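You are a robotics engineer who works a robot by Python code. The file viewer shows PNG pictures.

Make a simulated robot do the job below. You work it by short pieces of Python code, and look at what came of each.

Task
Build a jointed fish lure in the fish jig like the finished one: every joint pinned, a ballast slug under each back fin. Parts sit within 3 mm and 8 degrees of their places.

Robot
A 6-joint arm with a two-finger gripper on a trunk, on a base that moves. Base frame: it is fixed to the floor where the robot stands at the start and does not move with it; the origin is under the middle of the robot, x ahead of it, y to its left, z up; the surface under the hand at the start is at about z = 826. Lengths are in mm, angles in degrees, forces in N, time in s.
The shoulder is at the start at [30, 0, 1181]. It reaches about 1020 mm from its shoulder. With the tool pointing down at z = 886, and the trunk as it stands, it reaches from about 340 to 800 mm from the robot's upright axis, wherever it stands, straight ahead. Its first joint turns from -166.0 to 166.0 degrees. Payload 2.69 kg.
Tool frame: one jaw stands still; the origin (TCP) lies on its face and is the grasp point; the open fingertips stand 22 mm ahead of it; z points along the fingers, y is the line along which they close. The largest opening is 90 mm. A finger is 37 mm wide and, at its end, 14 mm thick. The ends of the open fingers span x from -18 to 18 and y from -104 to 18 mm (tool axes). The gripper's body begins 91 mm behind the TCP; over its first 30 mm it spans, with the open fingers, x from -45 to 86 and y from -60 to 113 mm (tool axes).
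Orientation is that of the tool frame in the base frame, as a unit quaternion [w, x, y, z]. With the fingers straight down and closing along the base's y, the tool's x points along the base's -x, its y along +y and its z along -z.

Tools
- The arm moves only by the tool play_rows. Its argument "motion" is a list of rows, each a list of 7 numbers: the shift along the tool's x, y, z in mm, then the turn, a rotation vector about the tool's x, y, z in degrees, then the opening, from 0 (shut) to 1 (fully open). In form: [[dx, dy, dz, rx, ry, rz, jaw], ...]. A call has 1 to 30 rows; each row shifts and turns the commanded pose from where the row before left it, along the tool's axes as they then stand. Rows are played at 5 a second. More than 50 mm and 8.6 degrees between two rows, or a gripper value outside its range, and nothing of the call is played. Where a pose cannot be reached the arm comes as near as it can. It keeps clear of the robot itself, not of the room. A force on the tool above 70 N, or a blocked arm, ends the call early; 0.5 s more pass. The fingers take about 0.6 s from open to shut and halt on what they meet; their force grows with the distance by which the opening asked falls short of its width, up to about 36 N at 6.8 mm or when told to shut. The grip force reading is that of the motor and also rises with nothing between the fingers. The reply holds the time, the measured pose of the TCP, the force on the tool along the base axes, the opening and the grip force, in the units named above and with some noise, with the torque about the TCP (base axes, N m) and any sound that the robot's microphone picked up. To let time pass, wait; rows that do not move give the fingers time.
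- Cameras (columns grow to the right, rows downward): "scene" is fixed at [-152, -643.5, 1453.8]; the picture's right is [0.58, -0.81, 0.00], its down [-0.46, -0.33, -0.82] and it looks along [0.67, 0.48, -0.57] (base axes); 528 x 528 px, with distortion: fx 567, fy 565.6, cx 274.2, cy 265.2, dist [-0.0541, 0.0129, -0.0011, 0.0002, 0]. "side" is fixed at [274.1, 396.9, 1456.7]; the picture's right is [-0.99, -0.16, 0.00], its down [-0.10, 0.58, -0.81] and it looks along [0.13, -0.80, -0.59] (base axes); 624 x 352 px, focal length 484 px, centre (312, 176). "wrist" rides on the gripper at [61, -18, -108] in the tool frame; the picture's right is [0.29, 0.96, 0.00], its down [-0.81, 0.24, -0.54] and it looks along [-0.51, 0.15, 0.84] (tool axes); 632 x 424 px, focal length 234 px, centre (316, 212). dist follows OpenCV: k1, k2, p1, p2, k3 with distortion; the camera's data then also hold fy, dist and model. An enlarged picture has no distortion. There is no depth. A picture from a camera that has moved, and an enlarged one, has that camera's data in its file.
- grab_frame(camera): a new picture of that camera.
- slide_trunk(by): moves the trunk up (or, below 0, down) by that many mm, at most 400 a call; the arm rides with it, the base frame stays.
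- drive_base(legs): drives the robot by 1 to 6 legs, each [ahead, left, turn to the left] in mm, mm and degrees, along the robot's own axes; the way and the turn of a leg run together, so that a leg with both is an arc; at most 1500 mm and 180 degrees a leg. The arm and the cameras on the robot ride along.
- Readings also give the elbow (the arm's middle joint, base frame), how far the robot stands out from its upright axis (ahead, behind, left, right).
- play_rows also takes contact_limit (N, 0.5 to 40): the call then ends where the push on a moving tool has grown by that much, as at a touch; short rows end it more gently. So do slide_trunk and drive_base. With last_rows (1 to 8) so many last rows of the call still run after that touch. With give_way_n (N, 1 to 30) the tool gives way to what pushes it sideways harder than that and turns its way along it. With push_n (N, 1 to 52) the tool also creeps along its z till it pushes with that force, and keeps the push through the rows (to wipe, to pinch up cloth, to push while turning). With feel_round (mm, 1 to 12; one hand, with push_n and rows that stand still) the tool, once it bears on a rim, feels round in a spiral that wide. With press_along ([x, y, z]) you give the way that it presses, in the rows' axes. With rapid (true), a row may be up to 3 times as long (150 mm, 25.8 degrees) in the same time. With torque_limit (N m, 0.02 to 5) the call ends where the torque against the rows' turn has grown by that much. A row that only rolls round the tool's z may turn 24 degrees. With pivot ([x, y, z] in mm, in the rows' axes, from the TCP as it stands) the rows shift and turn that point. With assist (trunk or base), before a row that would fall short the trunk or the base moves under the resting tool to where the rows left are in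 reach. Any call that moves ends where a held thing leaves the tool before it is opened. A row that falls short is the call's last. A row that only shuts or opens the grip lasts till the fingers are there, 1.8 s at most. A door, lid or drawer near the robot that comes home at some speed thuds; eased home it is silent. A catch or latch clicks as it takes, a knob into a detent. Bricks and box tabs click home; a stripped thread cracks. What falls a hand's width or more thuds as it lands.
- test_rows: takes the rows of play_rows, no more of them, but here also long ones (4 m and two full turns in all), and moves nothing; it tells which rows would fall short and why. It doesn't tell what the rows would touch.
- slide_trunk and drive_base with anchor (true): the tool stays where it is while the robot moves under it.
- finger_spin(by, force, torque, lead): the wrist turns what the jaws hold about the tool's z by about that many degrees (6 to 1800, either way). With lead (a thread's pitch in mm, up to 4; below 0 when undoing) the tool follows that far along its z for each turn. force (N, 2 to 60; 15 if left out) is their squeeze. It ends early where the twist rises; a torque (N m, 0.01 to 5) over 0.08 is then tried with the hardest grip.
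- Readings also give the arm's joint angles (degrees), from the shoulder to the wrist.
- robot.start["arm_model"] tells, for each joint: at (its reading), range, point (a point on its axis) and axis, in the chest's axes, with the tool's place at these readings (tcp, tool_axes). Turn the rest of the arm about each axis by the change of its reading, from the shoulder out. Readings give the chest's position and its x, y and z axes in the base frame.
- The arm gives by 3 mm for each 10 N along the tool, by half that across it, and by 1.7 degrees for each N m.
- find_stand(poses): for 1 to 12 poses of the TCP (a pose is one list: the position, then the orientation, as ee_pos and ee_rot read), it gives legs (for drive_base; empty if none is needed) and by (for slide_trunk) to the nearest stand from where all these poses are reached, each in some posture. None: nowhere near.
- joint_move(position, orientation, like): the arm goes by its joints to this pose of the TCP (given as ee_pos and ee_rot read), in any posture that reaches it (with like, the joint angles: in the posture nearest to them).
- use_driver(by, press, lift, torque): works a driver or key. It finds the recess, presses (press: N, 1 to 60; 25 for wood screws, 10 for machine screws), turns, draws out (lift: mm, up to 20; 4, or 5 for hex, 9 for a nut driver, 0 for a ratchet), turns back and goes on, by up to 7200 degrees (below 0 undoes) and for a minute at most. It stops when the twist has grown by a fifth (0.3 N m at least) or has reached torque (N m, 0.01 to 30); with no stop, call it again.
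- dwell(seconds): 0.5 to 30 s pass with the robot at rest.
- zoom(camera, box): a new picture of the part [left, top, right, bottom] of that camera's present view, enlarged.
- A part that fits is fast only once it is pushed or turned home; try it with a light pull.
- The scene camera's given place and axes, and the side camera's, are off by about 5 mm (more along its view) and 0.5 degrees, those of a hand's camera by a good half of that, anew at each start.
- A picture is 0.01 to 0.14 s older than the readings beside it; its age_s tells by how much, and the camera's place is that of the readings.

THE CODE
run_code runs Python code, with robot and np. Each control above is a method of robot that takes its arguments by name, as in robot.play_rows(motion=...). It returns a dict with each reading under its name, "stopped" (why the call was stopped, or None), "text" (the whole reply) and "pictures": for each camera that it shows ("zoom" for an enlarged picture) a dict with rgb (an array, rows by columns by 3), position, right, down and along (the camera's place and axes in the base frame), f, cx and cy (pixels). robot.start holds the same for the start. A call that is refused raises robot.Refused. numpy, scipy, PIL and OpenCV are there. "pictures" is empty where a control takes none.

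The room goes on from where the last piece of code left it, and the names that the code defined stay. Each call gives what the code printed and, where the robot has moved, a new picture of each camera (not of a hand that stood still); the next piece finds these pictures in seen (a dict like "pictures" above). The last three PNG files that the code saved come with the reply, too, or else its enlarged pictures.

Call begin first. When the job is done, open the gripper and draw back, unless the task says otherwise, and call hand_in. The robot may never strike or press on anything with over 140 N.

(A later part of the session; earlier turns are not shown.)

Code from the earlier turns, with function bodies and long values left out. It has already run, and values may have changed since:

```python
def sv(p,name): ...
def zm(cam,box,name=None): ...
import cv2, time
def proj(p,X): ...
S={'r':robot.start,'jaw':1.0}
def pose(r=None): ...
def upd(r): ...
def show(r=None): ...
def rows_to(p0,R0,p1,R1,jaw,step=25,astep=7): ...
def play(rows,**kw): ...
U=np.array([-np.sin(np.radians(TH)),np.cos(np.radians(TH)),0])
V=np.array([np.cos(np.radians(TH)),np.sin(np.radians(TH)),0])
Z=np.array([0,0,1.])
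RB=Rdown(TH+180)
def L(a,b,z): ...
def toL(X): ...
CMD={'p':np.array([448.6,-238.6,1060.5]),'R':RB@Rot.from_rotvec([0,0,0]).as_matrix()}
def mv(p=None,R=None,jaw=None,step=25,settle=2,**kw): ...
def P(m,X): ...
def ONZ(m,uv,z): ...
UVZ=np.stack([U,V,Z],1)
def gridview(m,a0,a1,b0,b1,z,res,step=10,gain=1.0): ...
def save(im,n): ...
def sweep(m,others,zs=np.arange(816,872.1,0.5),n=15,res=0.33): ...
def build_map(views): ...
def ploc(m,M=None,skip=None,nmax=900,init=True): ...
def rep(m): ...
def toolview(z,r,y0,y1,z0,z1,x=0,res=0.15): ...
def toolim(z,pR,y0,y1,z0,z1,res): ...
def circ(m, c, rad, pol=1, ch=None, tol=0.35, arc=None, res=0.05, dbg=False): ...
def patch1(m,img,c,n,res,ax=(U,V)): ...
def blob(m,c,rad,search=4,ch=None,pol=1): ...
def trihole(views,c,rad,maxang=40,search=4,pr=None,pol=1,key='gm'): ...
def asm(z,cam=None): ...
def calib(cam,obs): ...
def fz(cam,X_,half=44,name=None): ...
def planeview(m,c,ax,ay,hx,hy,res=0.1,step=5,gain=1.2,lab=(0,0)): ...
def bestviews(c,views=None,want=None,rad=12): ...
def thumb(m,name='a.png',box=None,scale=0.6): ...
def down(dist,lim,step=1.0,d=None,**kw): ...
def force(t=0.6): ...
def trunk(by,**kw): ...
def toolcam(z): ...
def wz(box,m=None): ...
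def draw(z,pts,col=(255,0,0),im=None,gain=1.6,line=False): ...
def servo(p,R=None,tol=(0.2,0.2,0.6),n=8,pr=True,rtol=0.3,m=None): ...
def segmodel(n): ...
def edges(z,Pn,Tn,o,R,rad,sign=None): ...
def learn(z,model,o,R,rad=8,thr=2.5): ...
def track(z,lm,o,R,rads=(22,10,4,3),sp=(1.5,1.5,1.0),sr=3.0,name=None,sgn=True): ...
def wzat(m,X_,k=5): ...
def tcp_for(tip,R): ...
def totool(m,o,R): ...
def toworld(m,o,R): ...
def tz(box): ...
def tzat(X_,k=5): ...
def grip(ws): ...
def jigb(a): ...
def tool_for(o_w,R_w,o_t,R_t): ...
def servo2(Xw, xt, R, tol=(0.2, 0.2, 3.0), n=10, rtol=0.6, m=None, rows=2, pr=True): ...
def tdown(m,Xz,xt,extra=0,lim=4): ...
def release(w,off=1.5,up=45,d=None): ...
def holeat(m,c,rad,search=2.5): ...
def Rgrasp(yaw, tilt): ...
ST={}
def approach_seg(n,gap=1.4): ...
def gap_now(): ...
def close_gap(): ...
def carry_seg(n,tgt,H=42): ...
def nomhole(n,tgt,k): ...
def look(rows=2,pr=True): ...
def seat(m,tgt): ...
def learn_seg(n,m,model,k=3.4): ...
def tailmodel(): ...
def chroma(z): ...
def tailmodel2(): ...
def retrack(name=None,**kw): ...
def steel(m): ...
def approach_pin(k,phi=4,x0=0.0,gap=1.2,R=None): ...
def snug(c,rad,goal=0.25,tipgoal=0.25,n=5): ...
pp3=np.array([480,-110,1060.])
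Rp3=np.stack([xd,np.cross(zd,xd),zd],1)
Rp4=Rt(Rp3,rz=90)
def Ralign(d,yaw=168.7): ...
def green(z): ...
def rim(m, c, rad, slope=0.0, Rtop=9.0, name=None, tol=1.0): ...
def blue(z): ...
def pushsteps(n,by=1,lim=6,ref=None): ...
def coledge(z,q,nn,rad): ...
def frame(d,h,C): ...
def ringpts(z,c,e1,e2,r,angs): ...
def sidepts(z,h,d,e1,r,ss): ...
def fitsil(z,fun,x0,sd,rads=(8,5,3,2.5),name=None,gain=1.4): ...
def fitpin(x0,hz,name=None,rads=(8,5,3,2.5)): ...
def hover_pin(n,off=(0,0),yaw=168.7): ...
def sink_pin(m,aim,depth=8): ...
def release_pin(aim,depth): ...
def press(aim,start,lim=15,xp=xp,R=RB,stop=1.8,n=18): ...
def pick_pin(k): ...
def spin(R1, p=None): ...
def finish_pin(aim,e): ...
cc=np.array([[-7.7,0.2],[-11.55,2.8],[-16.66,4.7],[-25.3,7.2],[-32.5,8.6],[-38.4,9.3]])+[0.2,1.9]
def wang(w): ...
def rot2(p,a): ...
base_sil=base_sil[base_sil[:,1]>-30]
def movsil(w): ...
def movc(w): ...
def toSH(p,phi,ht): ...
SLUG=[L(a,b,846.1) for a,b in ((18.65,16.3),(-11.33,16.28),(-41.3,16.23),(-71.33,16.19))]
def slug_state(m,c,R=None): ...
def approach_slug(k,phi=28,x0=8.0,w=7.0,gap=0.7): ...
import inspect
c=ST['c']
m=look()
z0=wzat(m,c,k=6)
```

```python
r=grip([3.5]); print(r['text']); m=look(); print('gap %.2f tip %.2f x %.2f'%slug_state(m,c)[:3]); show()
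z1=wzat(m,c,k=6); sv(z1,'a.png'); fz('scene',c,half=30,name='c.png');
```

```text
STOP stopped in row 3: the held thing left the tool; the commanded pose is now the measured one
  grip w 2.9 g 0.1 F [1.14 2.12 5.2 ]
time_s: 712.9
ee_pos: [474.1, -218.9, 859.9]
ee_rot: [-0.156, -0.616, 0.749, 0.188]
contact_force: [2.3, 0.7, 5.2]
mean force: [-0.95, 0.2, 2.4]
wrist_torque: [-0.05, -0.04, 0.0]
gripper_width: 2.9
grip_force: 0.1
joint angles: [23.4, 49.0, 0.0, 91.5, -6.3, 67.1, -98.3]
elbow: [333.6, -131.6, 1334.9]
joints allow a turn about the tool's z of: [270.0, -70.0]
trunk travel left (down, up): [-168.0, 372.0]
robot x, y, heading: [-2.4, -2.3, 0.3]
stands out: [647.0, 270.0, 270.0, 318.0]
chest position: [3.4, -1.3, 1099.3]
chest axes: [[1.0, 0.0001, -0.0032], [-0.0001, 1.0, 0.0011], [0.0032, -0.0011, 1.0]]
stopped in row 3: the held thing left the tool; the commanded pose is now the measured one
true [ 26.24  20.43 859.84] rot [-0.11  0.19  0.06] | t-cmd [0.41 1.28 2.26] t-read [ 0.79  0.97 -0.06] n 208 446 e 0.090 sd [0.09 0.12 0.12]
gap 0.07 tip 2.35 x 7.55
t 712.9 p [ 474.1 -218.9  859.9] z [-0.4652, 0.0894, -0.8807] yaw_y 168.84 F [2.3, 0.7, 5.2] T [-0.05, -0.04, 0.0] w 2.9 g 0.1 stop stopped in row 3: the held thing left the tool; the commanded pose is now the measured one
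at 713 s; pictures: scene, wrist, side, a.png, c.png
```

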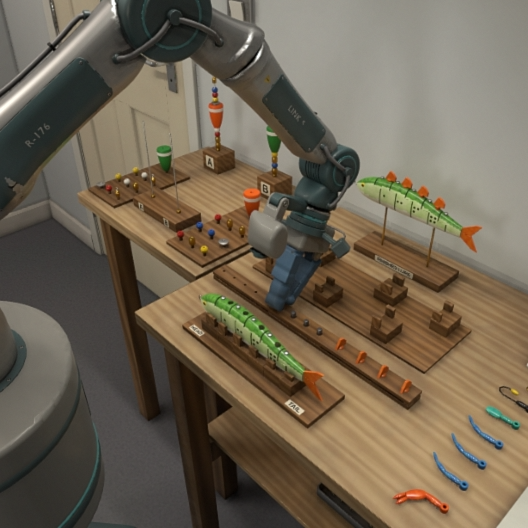

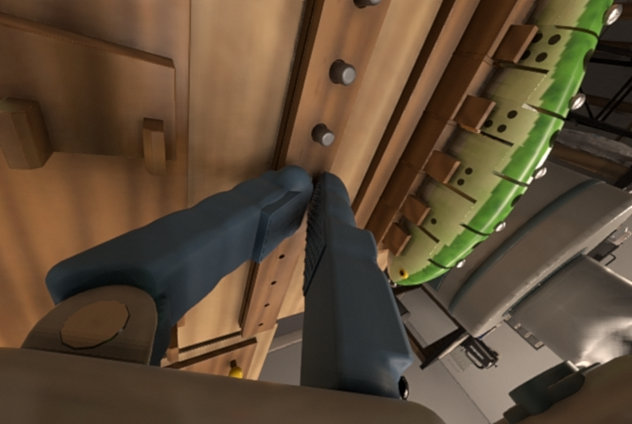

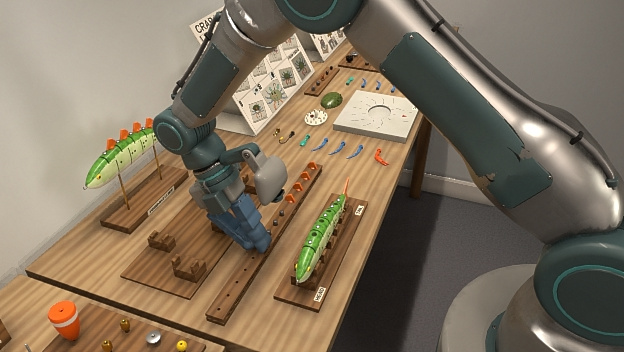

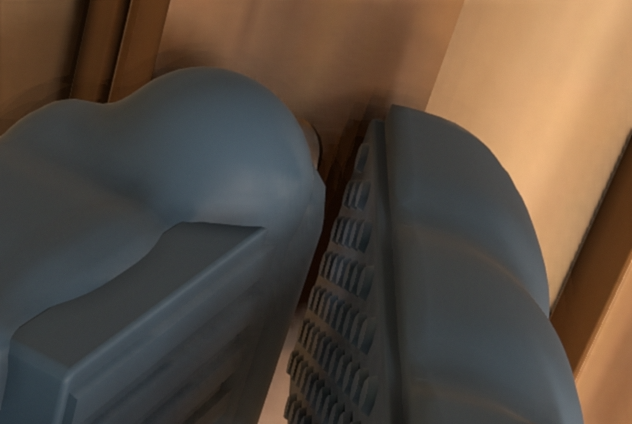

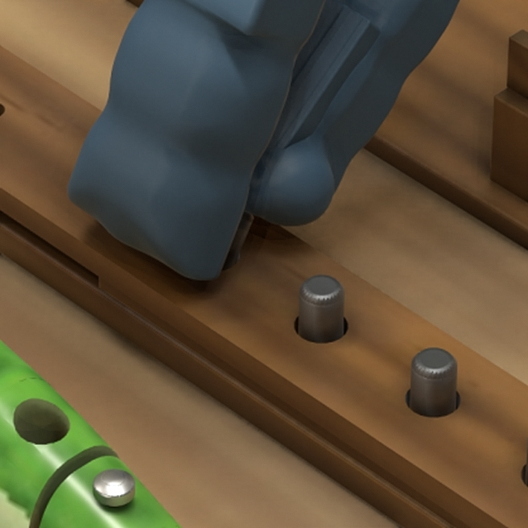

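```python
print(force(1.0)); show()
r=grip([9]); m=look(); print('gap %.2f tip %.2f x %.2f'%slug_state(m,c)[:3]); print(force())
z1=wzat(m,c,k=6); sv(z1,'a.png')
print(base_sil.shape); print(np.round(base_sil,1).tolist()); print(cc)
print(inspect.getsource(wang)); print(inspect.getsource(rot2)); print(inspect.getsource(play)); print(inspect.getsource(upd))
```

```text
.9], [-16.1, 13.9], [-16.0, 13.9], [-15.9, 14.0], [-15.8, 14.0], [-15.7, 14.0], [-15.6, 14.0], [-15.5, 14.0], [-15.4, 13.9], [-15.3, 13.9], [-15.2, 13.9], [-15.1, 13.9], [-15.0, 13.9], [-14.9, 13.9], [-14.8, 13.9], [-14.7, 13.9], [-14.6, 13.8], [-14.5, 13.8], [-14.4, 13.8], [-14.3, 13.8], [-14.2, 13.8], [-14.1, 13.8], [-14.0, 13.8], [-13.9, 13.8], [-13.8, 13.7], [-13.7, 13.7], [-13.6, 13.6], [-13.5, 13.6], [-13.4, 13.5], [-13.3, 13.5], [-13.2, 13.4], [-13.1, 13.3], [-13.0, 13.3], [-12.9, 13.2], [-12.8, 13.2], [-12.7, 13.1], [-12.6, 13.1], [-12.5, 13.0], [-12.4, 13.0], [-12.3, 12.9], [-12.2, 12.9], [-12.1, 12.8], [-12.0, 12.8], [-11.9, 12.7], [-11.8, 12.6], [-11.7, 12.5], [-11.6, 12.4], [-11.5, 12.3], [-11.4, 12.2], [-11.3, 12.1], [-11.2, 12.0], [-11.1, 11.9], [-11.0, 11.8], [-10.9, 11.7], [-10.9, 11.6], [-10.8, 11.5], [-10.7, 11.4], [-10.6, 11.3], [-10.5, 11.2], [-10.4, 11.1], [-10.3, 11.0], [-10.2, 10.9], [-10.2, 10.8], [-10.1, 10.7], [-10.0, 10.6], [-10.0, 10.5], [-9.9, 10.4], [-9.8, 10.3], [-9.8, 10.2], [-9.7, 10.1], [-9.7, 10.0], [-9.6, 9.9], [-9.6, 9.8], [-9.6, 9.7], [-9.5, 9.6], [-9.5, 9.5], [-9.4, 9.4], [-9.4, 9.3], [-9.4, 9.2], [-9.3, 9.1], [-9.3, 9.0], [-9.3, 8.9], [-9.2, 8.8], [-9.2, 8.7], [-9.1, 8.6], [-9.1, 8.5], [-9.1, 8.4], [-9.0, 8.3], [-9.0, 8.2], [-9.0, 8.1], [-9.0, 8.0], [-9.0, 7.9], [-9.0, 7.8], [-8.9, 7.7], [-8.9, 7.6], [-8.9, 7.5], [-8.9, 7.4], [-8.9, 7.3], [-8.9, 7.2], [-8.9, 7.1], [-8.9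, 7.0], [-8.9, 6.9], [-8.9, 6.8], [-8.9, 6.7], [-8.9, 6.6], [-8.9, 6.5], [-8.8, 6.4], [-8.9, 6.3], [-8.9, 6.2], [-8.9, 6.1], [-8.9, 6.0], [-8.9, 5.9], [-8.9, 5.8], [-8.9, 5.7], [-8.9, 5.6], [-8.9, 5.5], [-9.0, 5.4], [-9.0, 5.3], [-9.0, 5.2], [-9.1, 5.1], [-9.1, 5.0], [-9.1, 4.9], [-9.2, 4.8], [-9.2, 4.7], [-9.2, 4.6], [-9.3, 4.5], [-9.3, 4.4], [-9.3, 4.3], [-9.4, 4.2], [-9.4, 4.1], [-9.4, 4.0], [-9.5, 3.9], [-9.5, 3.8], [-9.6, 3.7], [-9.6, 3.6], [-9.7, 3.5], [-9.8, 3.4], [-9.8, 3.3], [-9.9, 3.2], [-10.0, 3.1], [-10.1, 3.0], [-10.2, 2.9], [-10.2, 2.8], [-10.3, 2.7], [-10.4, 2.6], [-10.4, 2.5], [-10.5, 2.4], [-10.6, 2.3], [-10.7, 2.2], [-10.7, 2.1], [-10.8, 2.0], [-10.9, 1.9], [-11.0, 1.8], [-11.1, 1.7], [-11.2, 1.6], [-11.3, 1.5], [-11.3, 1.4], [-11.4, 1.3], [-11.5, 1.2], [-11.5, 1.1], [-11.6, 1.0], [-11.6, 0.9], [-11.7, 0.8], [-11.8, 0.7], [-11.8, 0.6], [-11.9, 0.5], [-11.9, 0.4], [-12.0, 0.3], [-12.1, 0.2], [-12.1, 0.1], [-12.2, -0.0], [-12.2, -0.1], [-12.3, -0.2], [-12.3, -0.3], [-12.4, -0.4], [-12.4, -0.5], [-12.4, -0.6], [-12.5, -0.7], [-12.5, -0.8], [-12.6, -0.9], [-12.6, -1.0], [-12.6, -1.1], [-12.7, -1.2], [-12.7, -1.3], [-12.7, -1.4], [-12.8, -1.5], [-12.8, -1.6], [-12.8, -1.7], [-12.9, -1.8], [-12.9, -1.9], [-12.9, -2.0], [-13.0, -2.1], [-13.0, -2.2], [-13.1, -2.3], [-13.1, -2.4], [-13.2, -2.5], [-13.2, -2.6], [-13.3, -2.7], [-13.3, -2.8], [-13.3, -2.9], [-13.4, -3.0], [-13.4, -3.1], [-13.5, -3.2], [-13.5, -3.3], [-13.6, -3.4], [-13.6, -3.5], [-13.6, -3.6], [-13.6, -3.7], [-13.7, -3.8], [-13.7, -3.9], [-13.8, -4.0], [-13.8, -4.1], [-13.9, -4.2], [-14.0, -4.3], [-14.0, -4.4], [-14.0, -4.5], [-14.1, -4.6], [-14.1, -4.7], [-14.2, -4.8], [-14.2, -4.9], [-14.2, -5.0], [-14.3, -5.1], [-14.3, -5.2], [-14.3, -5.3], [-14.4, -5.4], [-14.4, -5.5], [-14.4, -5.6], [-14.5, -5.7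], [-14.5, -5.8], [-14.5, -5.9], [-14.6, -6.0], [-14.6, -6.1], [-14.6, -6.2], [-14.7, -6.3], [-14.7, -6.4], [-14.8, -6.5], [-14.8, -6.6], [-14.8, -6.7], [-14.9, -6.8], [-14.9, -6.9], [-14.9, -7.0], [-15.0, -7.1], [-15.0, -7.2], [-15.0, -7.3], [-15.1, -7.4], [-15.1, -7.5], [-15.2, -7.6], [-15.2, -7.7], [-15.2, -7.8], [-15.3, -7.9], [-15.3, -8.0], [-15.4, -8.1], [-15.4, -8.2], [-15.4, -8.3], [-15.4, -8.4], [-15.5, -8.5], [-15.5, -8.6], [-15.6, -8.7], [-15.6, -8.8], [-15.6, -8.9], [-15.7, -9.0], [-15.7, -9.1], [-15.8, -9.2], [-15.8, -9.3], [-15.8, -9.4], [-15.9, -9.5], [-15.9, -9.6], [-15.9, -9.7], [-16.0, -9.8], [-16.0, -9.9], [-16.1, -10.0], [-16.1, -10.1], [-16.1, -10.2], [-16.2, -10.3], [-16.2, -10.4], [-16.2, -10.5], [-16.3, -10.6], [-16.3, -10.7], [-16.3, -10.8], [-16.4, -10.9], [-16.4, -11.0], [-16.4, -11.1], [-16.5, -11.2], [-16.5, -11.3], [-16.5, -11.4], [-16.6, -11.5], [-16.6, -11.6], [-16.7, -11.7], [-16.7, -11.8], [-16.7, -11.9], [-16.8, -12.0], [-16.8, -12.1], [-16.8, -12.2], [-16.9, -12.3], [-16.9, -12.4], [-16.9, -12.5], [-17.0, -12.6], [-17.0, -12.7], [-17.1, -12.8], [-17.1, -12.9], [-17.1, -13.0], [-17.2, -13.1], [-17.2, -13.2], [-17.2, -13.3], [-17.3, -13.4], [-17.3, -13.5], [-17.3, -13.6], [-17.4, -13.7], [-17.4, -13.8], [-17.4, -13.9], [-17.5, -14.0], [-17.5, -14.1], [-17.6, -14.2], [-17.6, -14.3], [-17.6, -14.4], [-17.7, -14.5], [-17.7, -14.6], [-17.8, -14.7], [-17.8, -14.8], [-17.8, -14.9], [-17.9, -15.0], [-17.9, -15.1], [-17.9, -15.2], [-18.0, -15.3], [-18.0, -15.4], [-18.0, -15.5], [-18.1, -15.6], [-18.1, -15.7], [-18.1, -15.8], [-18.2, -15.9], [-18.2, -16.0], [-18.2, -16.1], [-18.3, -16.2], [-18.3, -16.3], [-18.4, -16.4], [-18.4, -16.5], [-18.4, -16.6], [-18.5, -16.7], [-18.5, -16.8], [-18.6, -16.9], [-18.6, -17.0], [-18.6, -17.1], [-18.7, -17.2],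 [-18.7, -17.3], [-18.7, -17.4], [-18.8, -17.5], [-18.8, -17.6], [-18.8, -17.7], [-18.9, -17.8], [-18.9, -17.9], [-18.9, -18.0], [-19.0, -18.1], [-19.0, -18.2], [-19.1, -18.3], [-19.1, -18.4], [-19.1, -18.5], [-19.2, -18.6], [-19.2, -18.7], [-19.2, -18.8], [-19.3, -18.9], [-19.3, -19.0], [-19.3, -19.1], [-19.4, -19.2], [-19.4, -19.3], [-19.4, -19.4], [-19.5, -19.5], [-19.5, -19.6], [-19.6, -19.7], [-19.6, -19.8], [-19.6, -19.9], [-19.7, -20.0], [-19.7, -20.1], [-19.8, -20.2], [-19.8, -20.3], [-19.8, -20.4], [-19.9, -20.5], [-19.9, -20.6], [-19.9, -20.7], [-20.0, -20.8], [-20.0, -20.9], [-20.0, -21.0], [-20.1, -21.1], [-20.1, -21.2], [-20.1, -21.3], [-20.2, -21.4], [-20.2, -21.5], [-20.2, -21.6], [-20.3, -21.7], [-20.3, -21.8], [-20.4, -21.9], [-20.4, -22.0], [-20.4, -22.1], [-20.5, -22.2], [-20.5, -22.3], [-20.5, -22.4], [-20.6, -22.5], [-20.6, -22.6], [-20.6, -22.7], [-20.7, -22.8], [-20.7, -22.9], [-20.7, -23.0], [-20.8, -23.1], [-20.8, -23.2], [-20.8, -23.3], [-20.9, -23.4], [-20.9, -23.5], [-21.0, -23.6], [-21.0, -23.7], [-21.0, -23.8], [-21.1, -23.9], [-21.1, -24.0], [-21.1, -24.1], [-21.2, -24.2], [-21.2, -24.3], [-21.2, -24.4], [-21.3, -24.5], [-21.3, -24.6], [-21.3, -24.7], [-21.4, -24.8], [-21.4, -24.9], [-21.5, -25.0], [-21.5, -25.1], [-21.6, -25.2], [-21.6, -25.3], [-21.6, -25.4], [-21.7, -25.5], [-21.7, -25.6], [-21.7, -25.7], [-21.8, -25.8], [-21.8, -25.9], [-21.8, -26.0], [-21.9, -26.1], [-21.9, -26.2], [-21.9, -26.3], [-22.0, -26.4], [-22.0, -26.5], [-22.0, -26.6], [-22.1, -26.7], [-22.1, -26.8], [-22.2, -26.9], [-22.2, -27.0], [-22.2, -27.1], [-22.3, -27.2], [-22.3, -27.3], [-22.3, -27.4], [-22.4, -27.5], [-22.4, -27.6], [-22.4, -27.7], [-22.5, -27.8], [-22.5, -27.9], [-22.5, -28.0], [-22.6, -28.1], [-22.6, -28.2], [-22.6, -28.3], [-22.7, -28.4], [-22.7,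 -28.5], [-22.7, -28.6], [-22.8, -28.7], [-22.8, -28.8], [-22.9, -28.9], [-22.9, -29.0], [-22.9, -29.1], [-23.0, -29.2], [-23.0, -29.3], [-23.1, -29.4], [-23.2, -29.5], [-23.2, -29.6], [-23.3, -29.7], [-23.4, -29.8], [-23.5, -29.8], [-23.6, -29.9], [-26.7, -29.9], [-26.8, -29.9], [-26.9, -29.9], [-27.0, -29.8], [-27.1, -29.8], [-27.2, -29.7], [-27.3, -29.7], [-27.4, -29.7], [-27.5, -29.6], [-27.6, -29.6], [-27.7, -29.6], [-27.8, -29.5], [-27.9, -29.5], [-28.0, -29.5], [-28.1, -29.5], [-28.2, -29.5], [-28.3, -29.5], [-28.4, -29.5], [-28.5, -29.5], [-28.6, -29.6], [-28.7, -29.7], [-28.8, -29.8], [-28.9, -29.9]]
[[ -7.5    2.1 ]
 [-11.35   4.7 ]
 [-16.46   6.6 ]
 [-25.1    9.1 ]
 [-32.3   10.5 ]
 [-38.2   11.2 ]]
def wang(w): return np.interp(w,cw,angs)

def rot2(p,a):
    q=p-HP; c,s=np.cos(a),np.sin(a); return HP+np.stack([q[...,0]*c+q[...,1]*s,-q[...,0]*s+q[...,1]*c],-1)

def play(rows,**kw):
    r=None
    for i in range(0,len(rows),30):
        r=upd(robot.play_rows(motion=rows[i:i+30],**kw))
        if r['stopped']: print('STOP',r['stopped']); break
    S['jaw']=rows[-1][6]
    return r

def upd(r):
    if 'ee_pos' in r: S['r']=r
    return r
at 716 s; pictures: scene, wrist, side, a.png
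```

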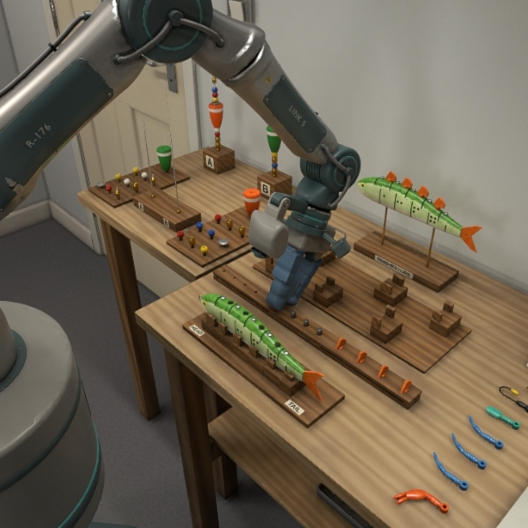

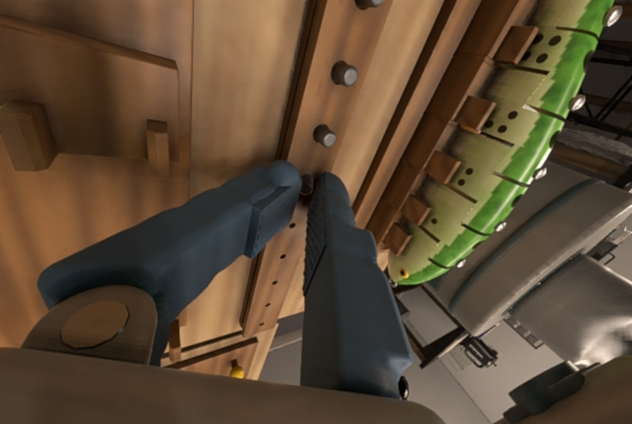

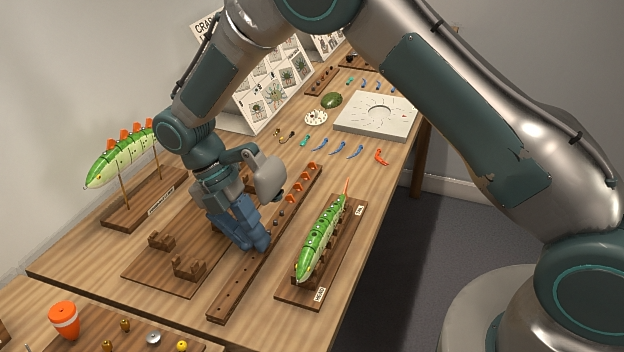

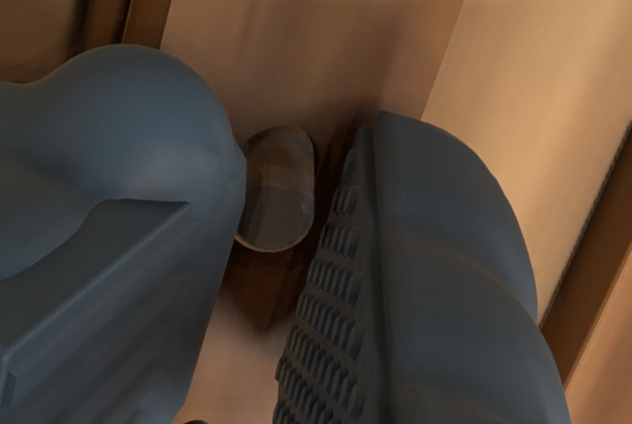

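```python
show(); print(force(0.6)); m=look(); print('gap %.2f tip %.2f x %.2f'%slug_state(m,c)[:3])
z1=wzat(m,c-Z*4,k=6)
th=np.radians(np.arange(0,360,10)); ring=lambda c_,r_: c_+r_*(np.cos(th)[:,None]*U+np.sin(th)[:,None]*V)
save(draw(z1,np.vstack([ring(c,3.0),ring(c-Z*9.5,4.8)]),gain=2.0),'a.png')
fz('scene',c,half=22,name='c.png'); fz('side',c,half=22,name='b.png');
```

```text
t 716.3 p [ 475.7 -217.   858.7] z [-0.4658, 0.0943, -0.8799] yaw_y 168.72 F [-0.1, -0.5, -0.5] T [0.02, -0.02, -0.02] w 9.0 g 0.0 stop None
[-0.88 -0.33  0.5 ]
true [ 26.94  21.67 859.87] rot [-0.08 -0.09  0.04] | t-cmd [-0.01  0.12  0.1 ] t-read [-0.69  1.02  1.17] n 207 444 e 0.090 sd [0.08 0.17 0.12]
gap -0.97 tip 2.40 x 8.31
at 717 s; pictures: scene, wrist, side, a.png, c.png, b.png
```

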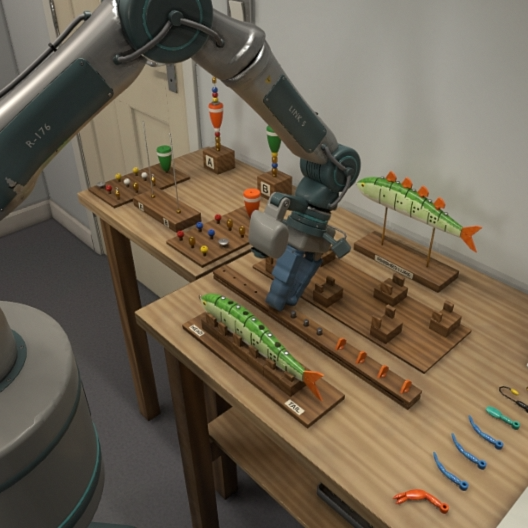

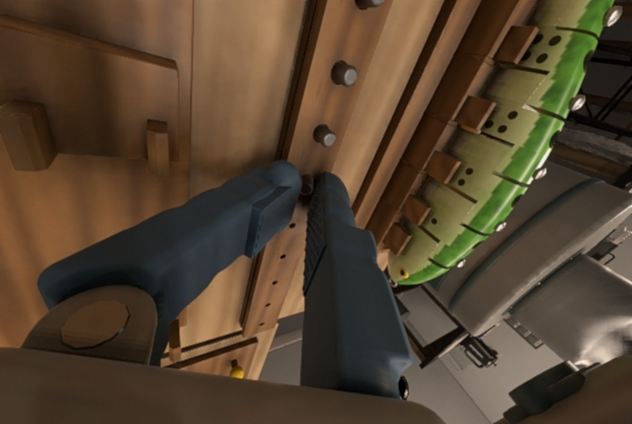

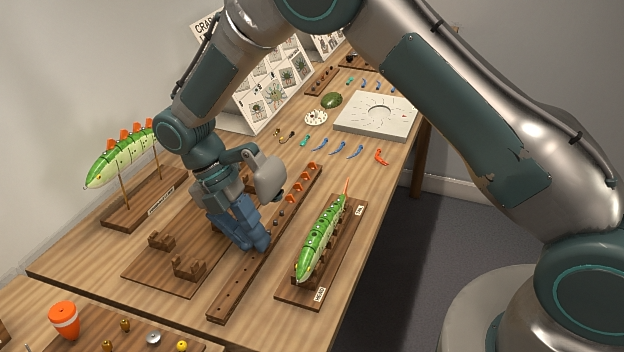

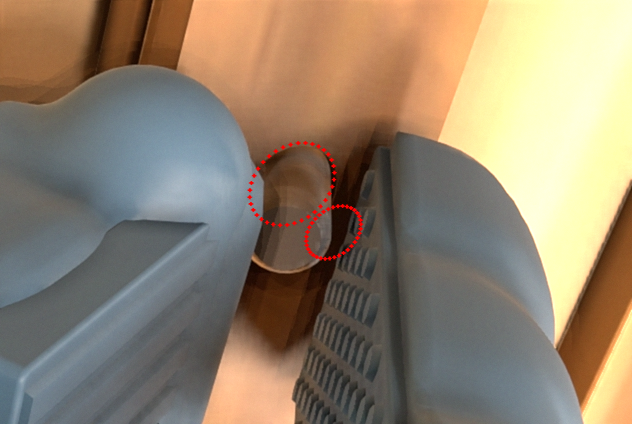

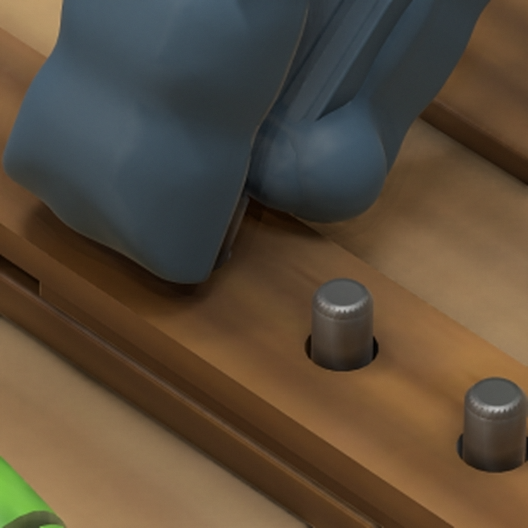

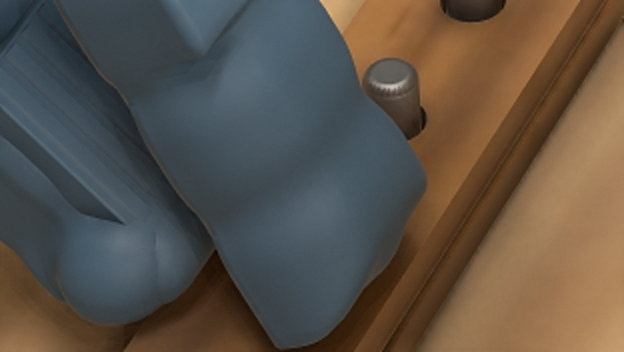

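```python
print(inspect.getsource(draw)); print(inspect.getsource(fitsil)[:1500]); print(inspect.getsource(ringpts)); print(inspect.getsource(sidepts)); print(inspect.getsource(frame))
zs=[wzat(m,c-Z*4,k=6) for i in range(4)]
im=np.mean([z_['rgb'].astype(float) for z_ in zs],0); z1=dict(zs[0]); 
q=P(z1,c-Z*4+V*2); x0,y0=int(q[0]-110),int(q[1]-110)
crop=np.clip((im[y0:y0+220,x0:x0+220]/255)**0.7*255*1.7,0,255).astype(np.uint8)
big=cv2.resize(crop,None,fx=4,fy=4,interpolation=cv2.INTER_CUBIC)
for X_ in ring(c-Z*9.5,4.8):
    u=(P(z1,X_)-[x0,y0]+0.5)*4-0.5; cv2.circle(big,(int(u[0]),int(u[1])),2,(255,0,0),-1)
for i in range(0,880,80): cv2.putText(big,str(i),(i,12),0,0.4,(255,255,255)); cv2.putText(big,str(i),(0,i+4),0,0.4,(255,255,255))
save(big,'a.png'); print(x0,y0,z1['f'],toL(z1['C']))
```

```text
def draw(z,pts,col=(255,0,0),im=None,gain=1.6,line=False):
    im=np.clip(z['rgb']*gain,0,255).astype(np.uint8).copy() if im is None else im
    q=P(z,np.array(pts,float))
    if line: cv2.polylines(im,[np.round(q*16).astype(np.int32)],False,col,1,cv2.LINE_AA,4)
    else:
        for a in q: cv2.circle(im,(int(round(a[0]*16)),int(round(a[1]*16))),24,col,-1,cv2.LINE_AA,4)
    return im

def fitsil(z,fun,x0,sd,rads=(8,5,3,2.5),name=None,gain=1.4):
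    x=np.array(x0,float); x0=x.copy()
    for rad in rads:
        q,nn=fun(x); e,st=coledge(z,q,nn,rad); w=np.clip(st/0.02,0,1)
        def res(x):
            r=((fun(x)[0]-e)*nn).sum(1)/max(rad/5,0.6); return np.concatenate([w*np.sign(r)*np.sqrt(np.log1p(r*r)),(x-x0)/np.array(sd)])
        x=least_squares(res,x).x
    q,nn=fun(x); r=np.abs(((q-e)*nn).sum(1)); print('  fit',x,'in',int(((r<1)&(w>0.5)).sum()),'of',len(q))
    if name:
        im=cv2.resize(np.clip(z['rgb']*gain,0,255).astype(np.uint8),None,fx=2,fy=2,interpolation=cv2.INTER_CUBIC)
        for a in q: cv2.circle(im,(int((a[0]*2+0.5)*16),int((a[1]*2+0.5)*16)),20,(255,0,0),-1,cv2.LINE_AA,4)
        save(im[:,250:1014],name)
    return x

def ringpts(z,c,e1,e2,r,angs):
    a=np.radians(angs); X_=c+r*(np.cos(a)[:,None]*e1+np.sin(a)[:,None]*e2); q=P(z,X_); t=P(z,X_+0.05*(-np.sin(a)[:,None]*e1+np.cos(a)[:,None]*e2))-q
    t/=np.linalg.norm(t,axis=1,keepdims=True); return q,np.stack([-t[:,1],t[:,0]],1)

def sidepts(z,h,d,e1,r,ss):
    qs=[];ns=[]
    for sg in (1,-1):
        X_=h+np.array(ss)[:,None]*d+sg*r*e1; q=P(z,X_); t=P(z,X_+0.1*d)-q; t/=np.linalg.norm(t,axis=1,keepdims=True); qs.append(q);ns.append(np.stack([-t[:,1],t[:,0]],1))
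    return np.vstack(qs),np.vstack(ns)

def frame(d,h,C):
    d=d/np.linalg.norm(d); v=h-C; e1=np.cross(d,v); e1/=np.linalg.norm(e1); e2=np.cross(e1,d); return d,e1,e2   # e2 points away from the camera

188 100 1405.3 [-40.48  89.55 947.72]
at 717 s; pictures: a.png
```

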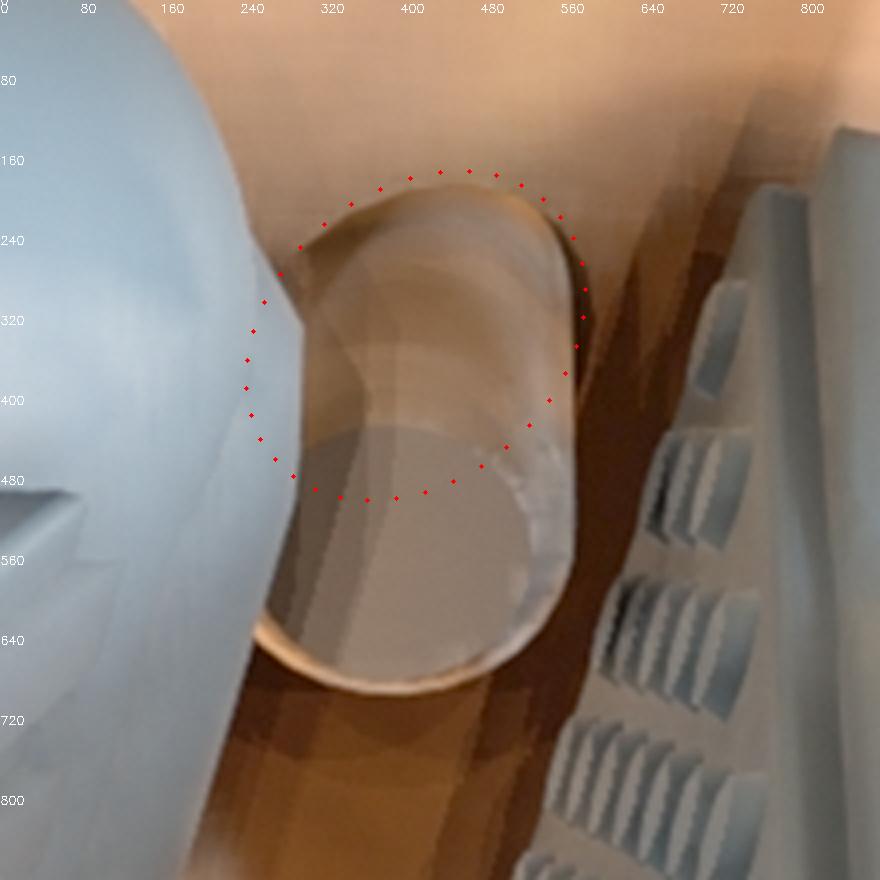

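```python
u=np.array([x0+392/4,y0+555/4])
for zz in (847,846,845,844): print(zz,toL(ONZ(z1,u,zz))-toL(c))
print(toL(c))
# fit tilt: slug pivot about a point at depth d under the hole centre
def slugmodel(x,z=z1):
    t=c+x[0]*U+x[1]*V+x[2]*Z; d=np.array([x[3],x[4],1.0])@UVZ.T; d,e1,e2=frame(d,t,z['C'])
    a,na=ringpts(z,t,e1,e2,3.3,np.arange(0,360,15)); b,nb=sidepts(z,t,d,e1,4.2,[-1.5,-3,-4.5,-6,-7.5]); return np.vstack([a,b]),np.vstack([na,nb])
out=[]
for tv in (0.2,0.35,0.5):
    t=ONZ(z1,u,845.3)-c; x=[t@U,t@V,t@Z,0.0,tv]; b=big.copy()
    for q_ in slugmodel(x)[0]:
        uu=(q_-[x0,y0]+0.5)*4-0.5; cv2.circle(b,(int(uu[0]),int(uu[1])),3,(0,255,0),-1)
    out.append(cv2.resize(b[120:760,180:660],None,fx=0.75,fy=0.75))
save(np.hstack(out),'a.png')
```

```text
847 [0.33 5.68 0.9 ]
846 [ 0.92  5.01 -0.1 ]
845 [ 1.51  4.34 -1.1 ]
844 [ 2.1   3.67 -2.1 ]
[ 18.65  16.3  846.1 ]
at 717 s; pictures: a.png
```

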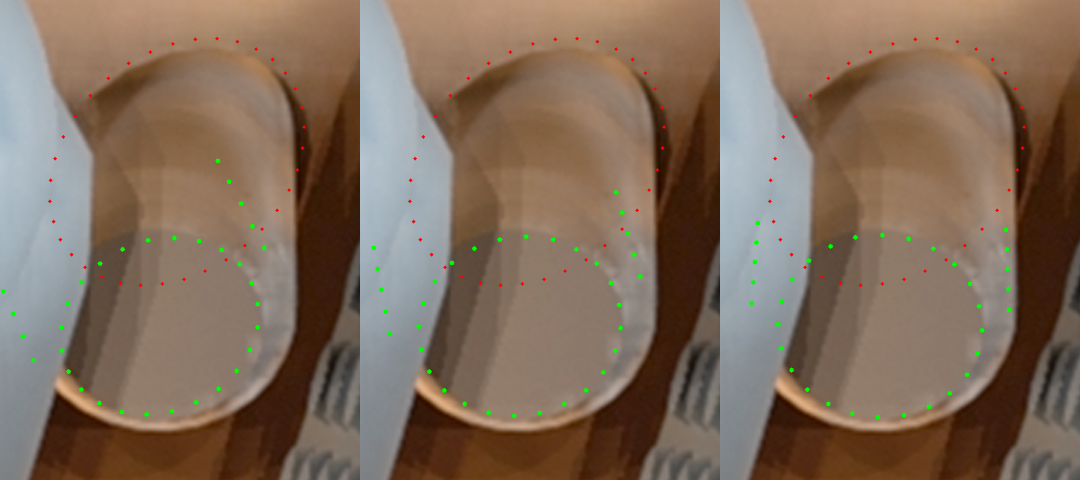

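```python
for i in range(3):
    mv(CMD['p']-V*1.1,settle=1)
print(force(0.6)); m=look(); print('gap %.2f tip %.2f x %.2f'%slug_state(m,c)[:3])
z1=wzat(m,c-Z*4,k=6)
save(draw(z1,np.vstack([ring(c,3.3),ring(c-Z*9.5,4.8)]),gain=2.0),'a.png')
```

```text
[0.35 0.74 0.1 ]
true [ 25.98  16.62 858.03] rot [-0.05  0.06 -0.  ] | t-cmd [-0.96 -1.75 -1.84] t-read [0.46 0.85 0.03] n 207 437 e 0.086 sd [0.09 0.11 0.1 ]
gap 2.61 tip 0.56 x 7.34
at 719 s; pictures: scene, wrist, side, a.png
```

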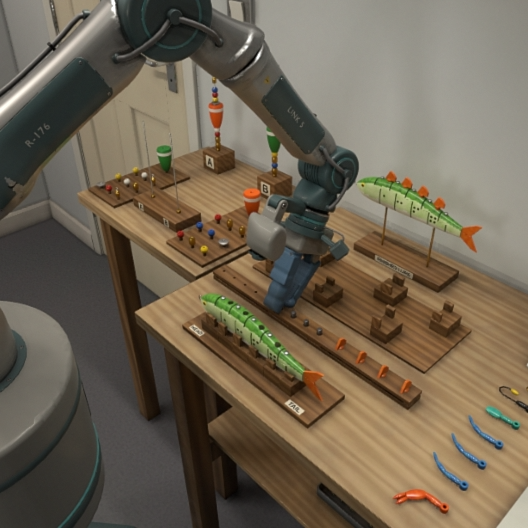

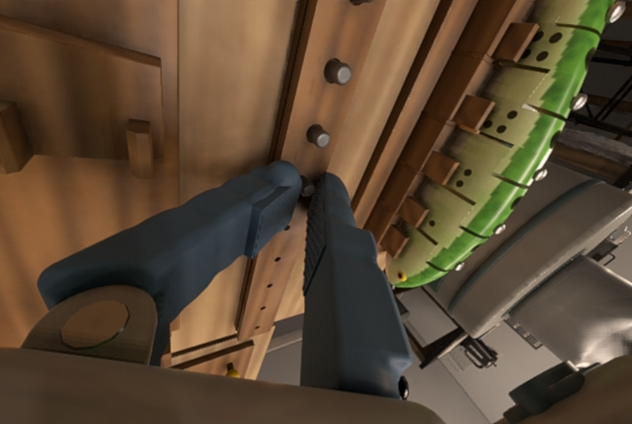

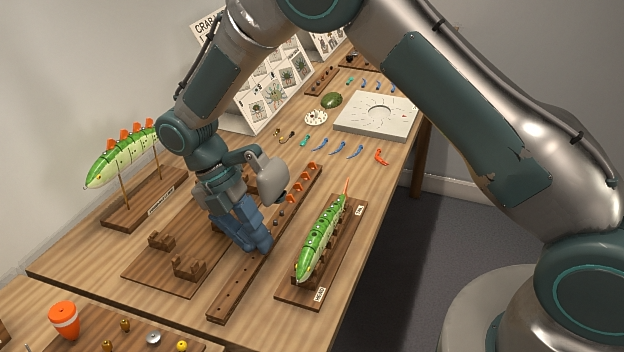

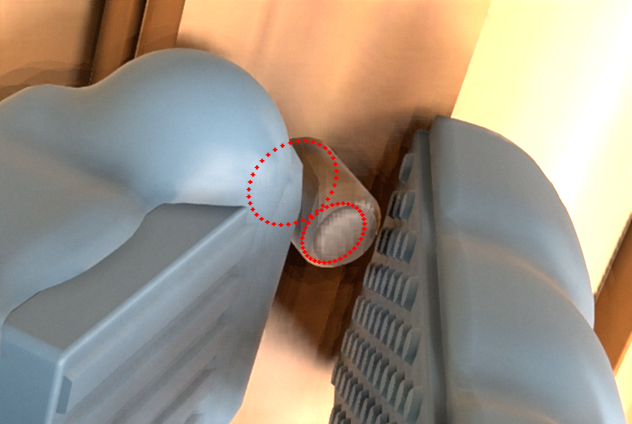

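```python
mv(CMD['p']+V*1.2+Z*1.0); trunk(40,contact_limit=5); m=look()
c2,rad,e=circ(m,SLUG[0],3.3,pol=0); print('slug0',toL(c2),rad,e)
print(pp3,np.round(Rp3,3),np.round(Rp4,3))
mv(np.array([CMD['p'][0],CMD['p'][1],1040.]),RB); show(); print(S['r']['joint angles'],S['r']['trunk travel left (down, up)'])
print(robot.test_rows(motion=rows_to(CMD['p'],CMD['R'],pp3,Rp4,0.1,step=50)[:30])['text'])
print(robot.start['arm_model'])
```

```text
true [ 26.28  18.12 899.3 ] rot [-0.01  0.04  0.05] | t-cmd [0.31 0.31 0.27] t-read [ 0.35  0.3  -0.9 ] n 356 900 e 0.076 sd [0.05 0.08 0.07]
slug0 [ 19.07  15.09 846.1 ] 3.813342120661066 0.046271548747111424
[ 480. -110. 1060.] [[ 0.3  -0.93 -0.22]
 [-0.75 -0.38  0.54]
 [-0.59  0.   -0.81]] [[-0.93 -0.3  -0.22]
 [-0.38  0.75  0.54]
 [-0.    0.59 -0.81]]
t 724.8 p [ 472.9 -221.4 1038.8] z [0.0025, -0.0031, -1.0] yaw_y 168.55 F [-0.5, -0.2, 0.3] T [0.01, 0.03, 0.0] w 9.0 g 0.0 stop None
[26.4, 21.4, 0.0, 110.5, -0.1, 47.8, -105.0] [-208.0, 332.0]
every row is in reach
{'at': [28.76, 21.56, 0.0, 107.49, 0.04, 50.88, -28.78], 'range': [[-164.0, 164.0], [-84.0, 118.0], [0.0, 0.0], [2.0, 147.0], [-164.0, 164.0], [-115.0, 115.0], [-172.0, 172.0]], 'point': [[27.5, 1.2, -172.4], [27.0, 1.4, 0.7], [66.0, -20.0, 114.0], [189.0, -87.6, 363.9], [292.6, -144.4, 319.5], [466.3, -239.7, 159.6], [466.6, -239.8, 89.6]], 'axis': [[0.0025, -0.0012, -1.0], [0.4811, 0.8767, 0.0002], [0.0, 0.0, 0.0], [0.4811, 0.8767, 0.0002], [0.6824, -0.3744, -0.6279], [0.4815, 0.8765, 0.0007], [0.0038, -0.0013, -1.0]], 'slides': [False, False, False, False, False, False, False], 'tcp': [467.2, -240.0, -78.4], 'tool_axes': [[-1.0, 0.0, -0.0038], [0.0, 1.0, -0.0013], [0.0038, -0.0013, -1.0]]}
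at 725 s; pictures: scene, wrist, side, 3817_zoom.png, 3818_zoom.png, 3819_zoom.png
```

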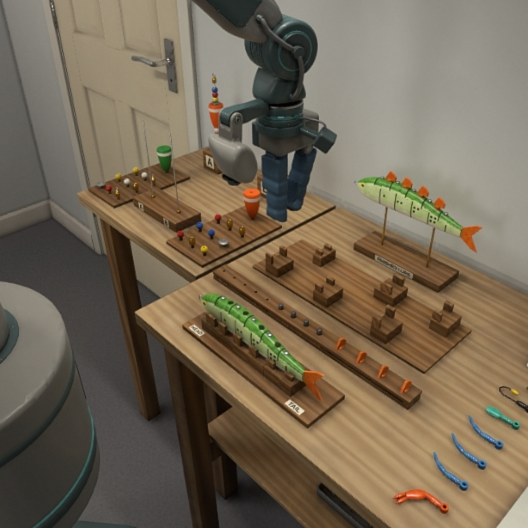

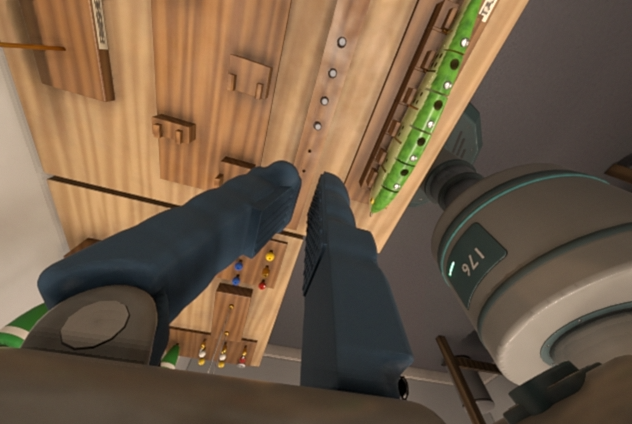

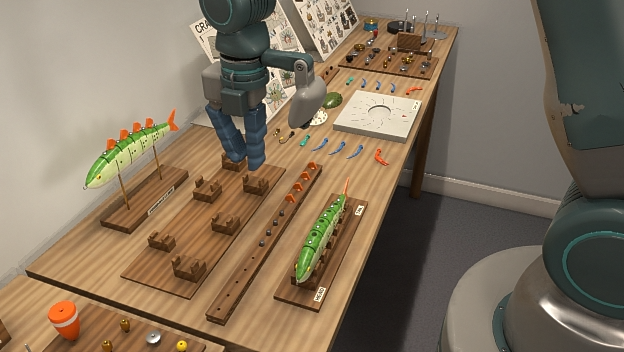

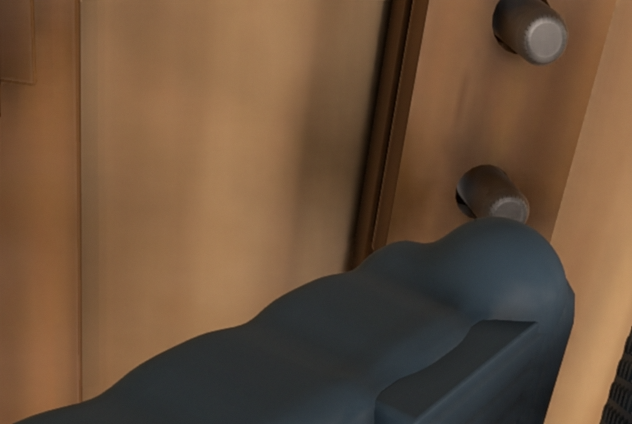

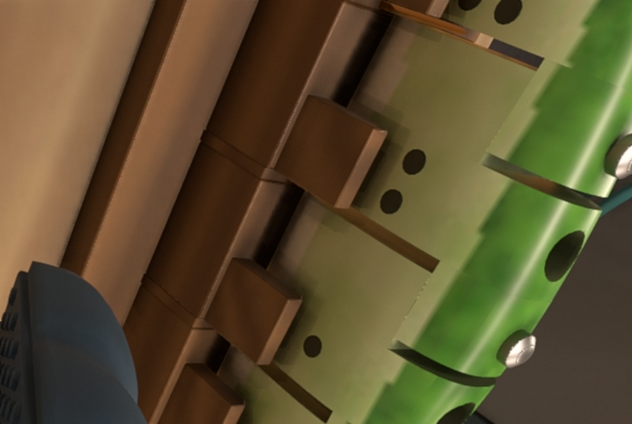

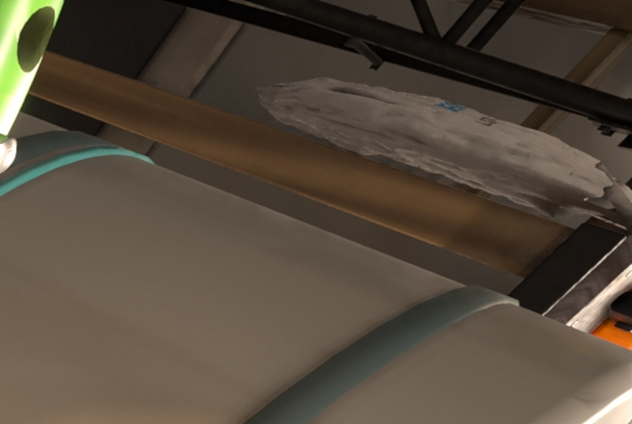

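```python
mv(pp3,Rp4,jaw=8/90); show(); r=S['r']; print(r['joint angles'])
def xzview(z,pr,x0,x1,z0,z1,y=0,res=0.1,step=5,gain=1.6):
    p,R=pr; xx=np.arange(x0,x1,res); zz=np.arange(z0,z1,res)
    X=p+y*R[:,1]+xx[None,:,None]*R[:,0]+zz[:,None,None]*R[:,2]
    uv=(proj(z,X.reshape(-1,3))-0.5).reshape(len(zz),len(xx),2).astype(np.float32)
    im=np.clip(cv2.remap(z['rgb'],uv[...,0],uv[...,1],cv2.INTER_CUBIC)*gain,0,255).astype(np.uint8)
    for x in np.arange(np.ceil(x0/step)*step,x1,step):
        cv2.putText(im,'%g'%x,(int((x-x0)/res)-5,12),0,0.38,(255,255,255))
        for z_ in np.arange(np.ceil(z0/step)*step,z1,step):
            cv2.circle(im,(int((x-x0)/res),int((z_-z0)/res)),1,(255,0,0),-1); cv2.putText(im,'%g'%z_,(0,int((z_-z0)/res)+4),0,0.38,(255,255,255))
    return im
p,R=pose(r); q=proj(robot.start['pictures']['side'],p-R[:,2]*5)[0]
zA=zm('side',[q[0]-52,q[1]-29.3,q[0]+52,q[1]+29.3]); save(xzview(zA,(p,R),-35,35,-40,32),'a.png')
zB=robot.grab_frame(camera='side')['pictures']['side']; q=proj(robot.start['pictures']['side'],p-R[:,2]*90)[0]; print(q)
zB=zm('side',[max(q[0]-200,0),max(q[1]-112,0),max(q[0]-200,0)+400,max(q[1]-112,0)+225]); save(xzview(zB,(p,R),-110,130,-240,40,res=0.4,step=20),'b.png')
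```

```text
t 727.5 p [ 477.3 -110.8 1059.7] z [-0.2209, 0.5428, -0.8103] yaw_y 111.74 F [0.1, 0.6, 0.0] T [0.0, -0.02, -0.01] w 9.0 g 0.1 stop None
[25.6, 30.5, 0.0, 99.8, 23.7, 78.6, -58.2]
[218.19 116.43]
at 728 s; pictures: scene, wrist, side, a.png, b.png
```

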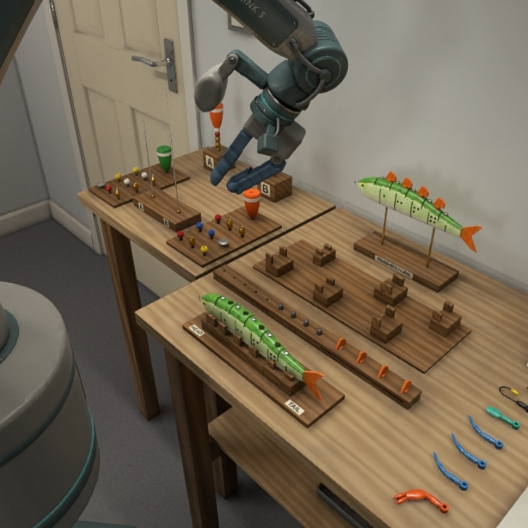

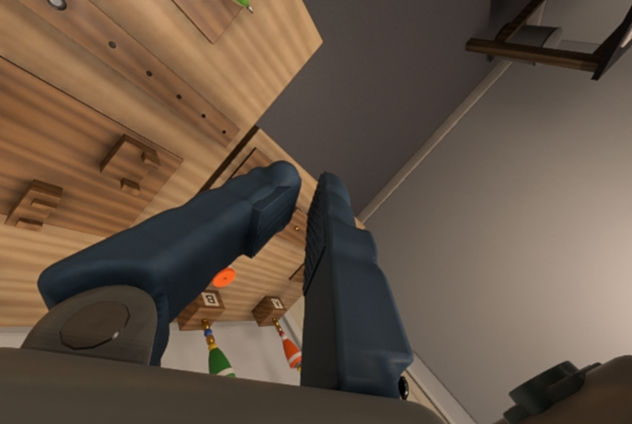

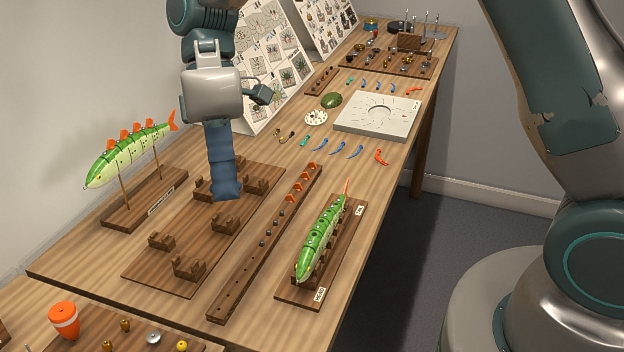

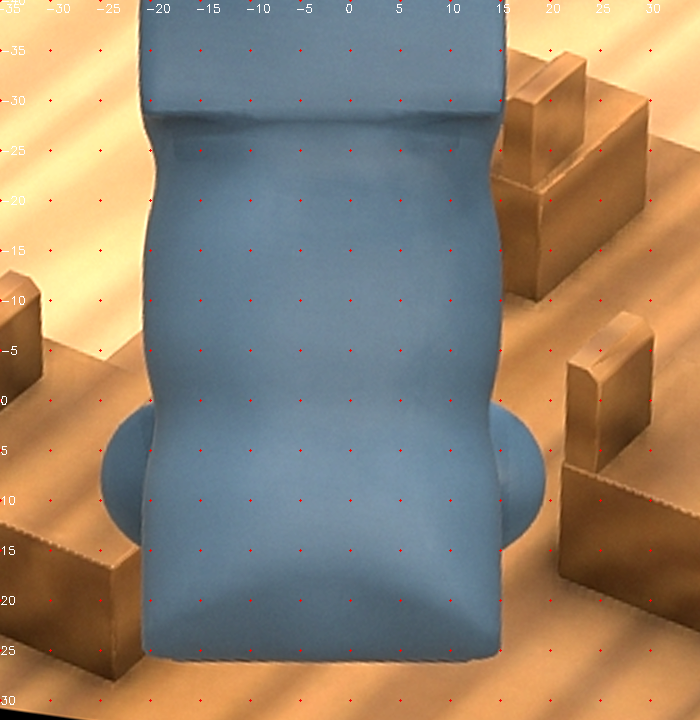

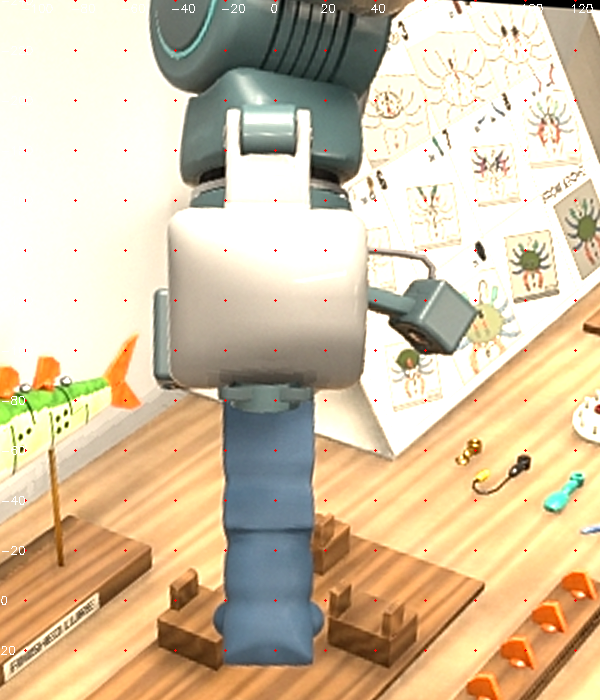

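```python
def yzview(z,pr,y0,y1,z0,z1,x=0,res=0.4,step=20,gain=1.3):
    p,R=pr; R2=np.stack([R[:,1],-R[:,0],R[:,2]],1); return xzview(z,(p+x*R[:,0],R2),y0,y1,z0,z1,0,res,step,gain)
r=mv(pp3,Rp3); p,R=pose(r); print(r['joint angles'])
q=proj(robot.start['pictures']['side'],p-R[:,2]*90)[0]
zB=zm('side',[max(q[0]-200,0),max(q[1]-112,0),max(q[0]-200,0)+400,max(q[1]-112,0)+225]); save(yzview(zB,(p,R),-100,140,-240,40),'a.png')
mv(L(20,90,1040),RB); m=look()
save(gridview(m,-130,230,-130,220,845,0.4,step=20,gain=1.1),'b.png')
zs_=fz('scene',L(20,110,845),half=70,name='c.png')
```

```text
[25.6, 30.4, 0.0, 99.8, 23.8, 78.6, -148.3]
true [  20.63   88.83 1038.56] rot [0.18 0.23 0.15] | t-cmd [ 0.63 -1.17 -1.44] t-read [ 2.51 -0.04 -0.34] n 484 900 e 0.074 sd [0.04 0.09 0.03]
at 733 s; pictures: scene, wrist, side, a.png, b.png, c.png
```

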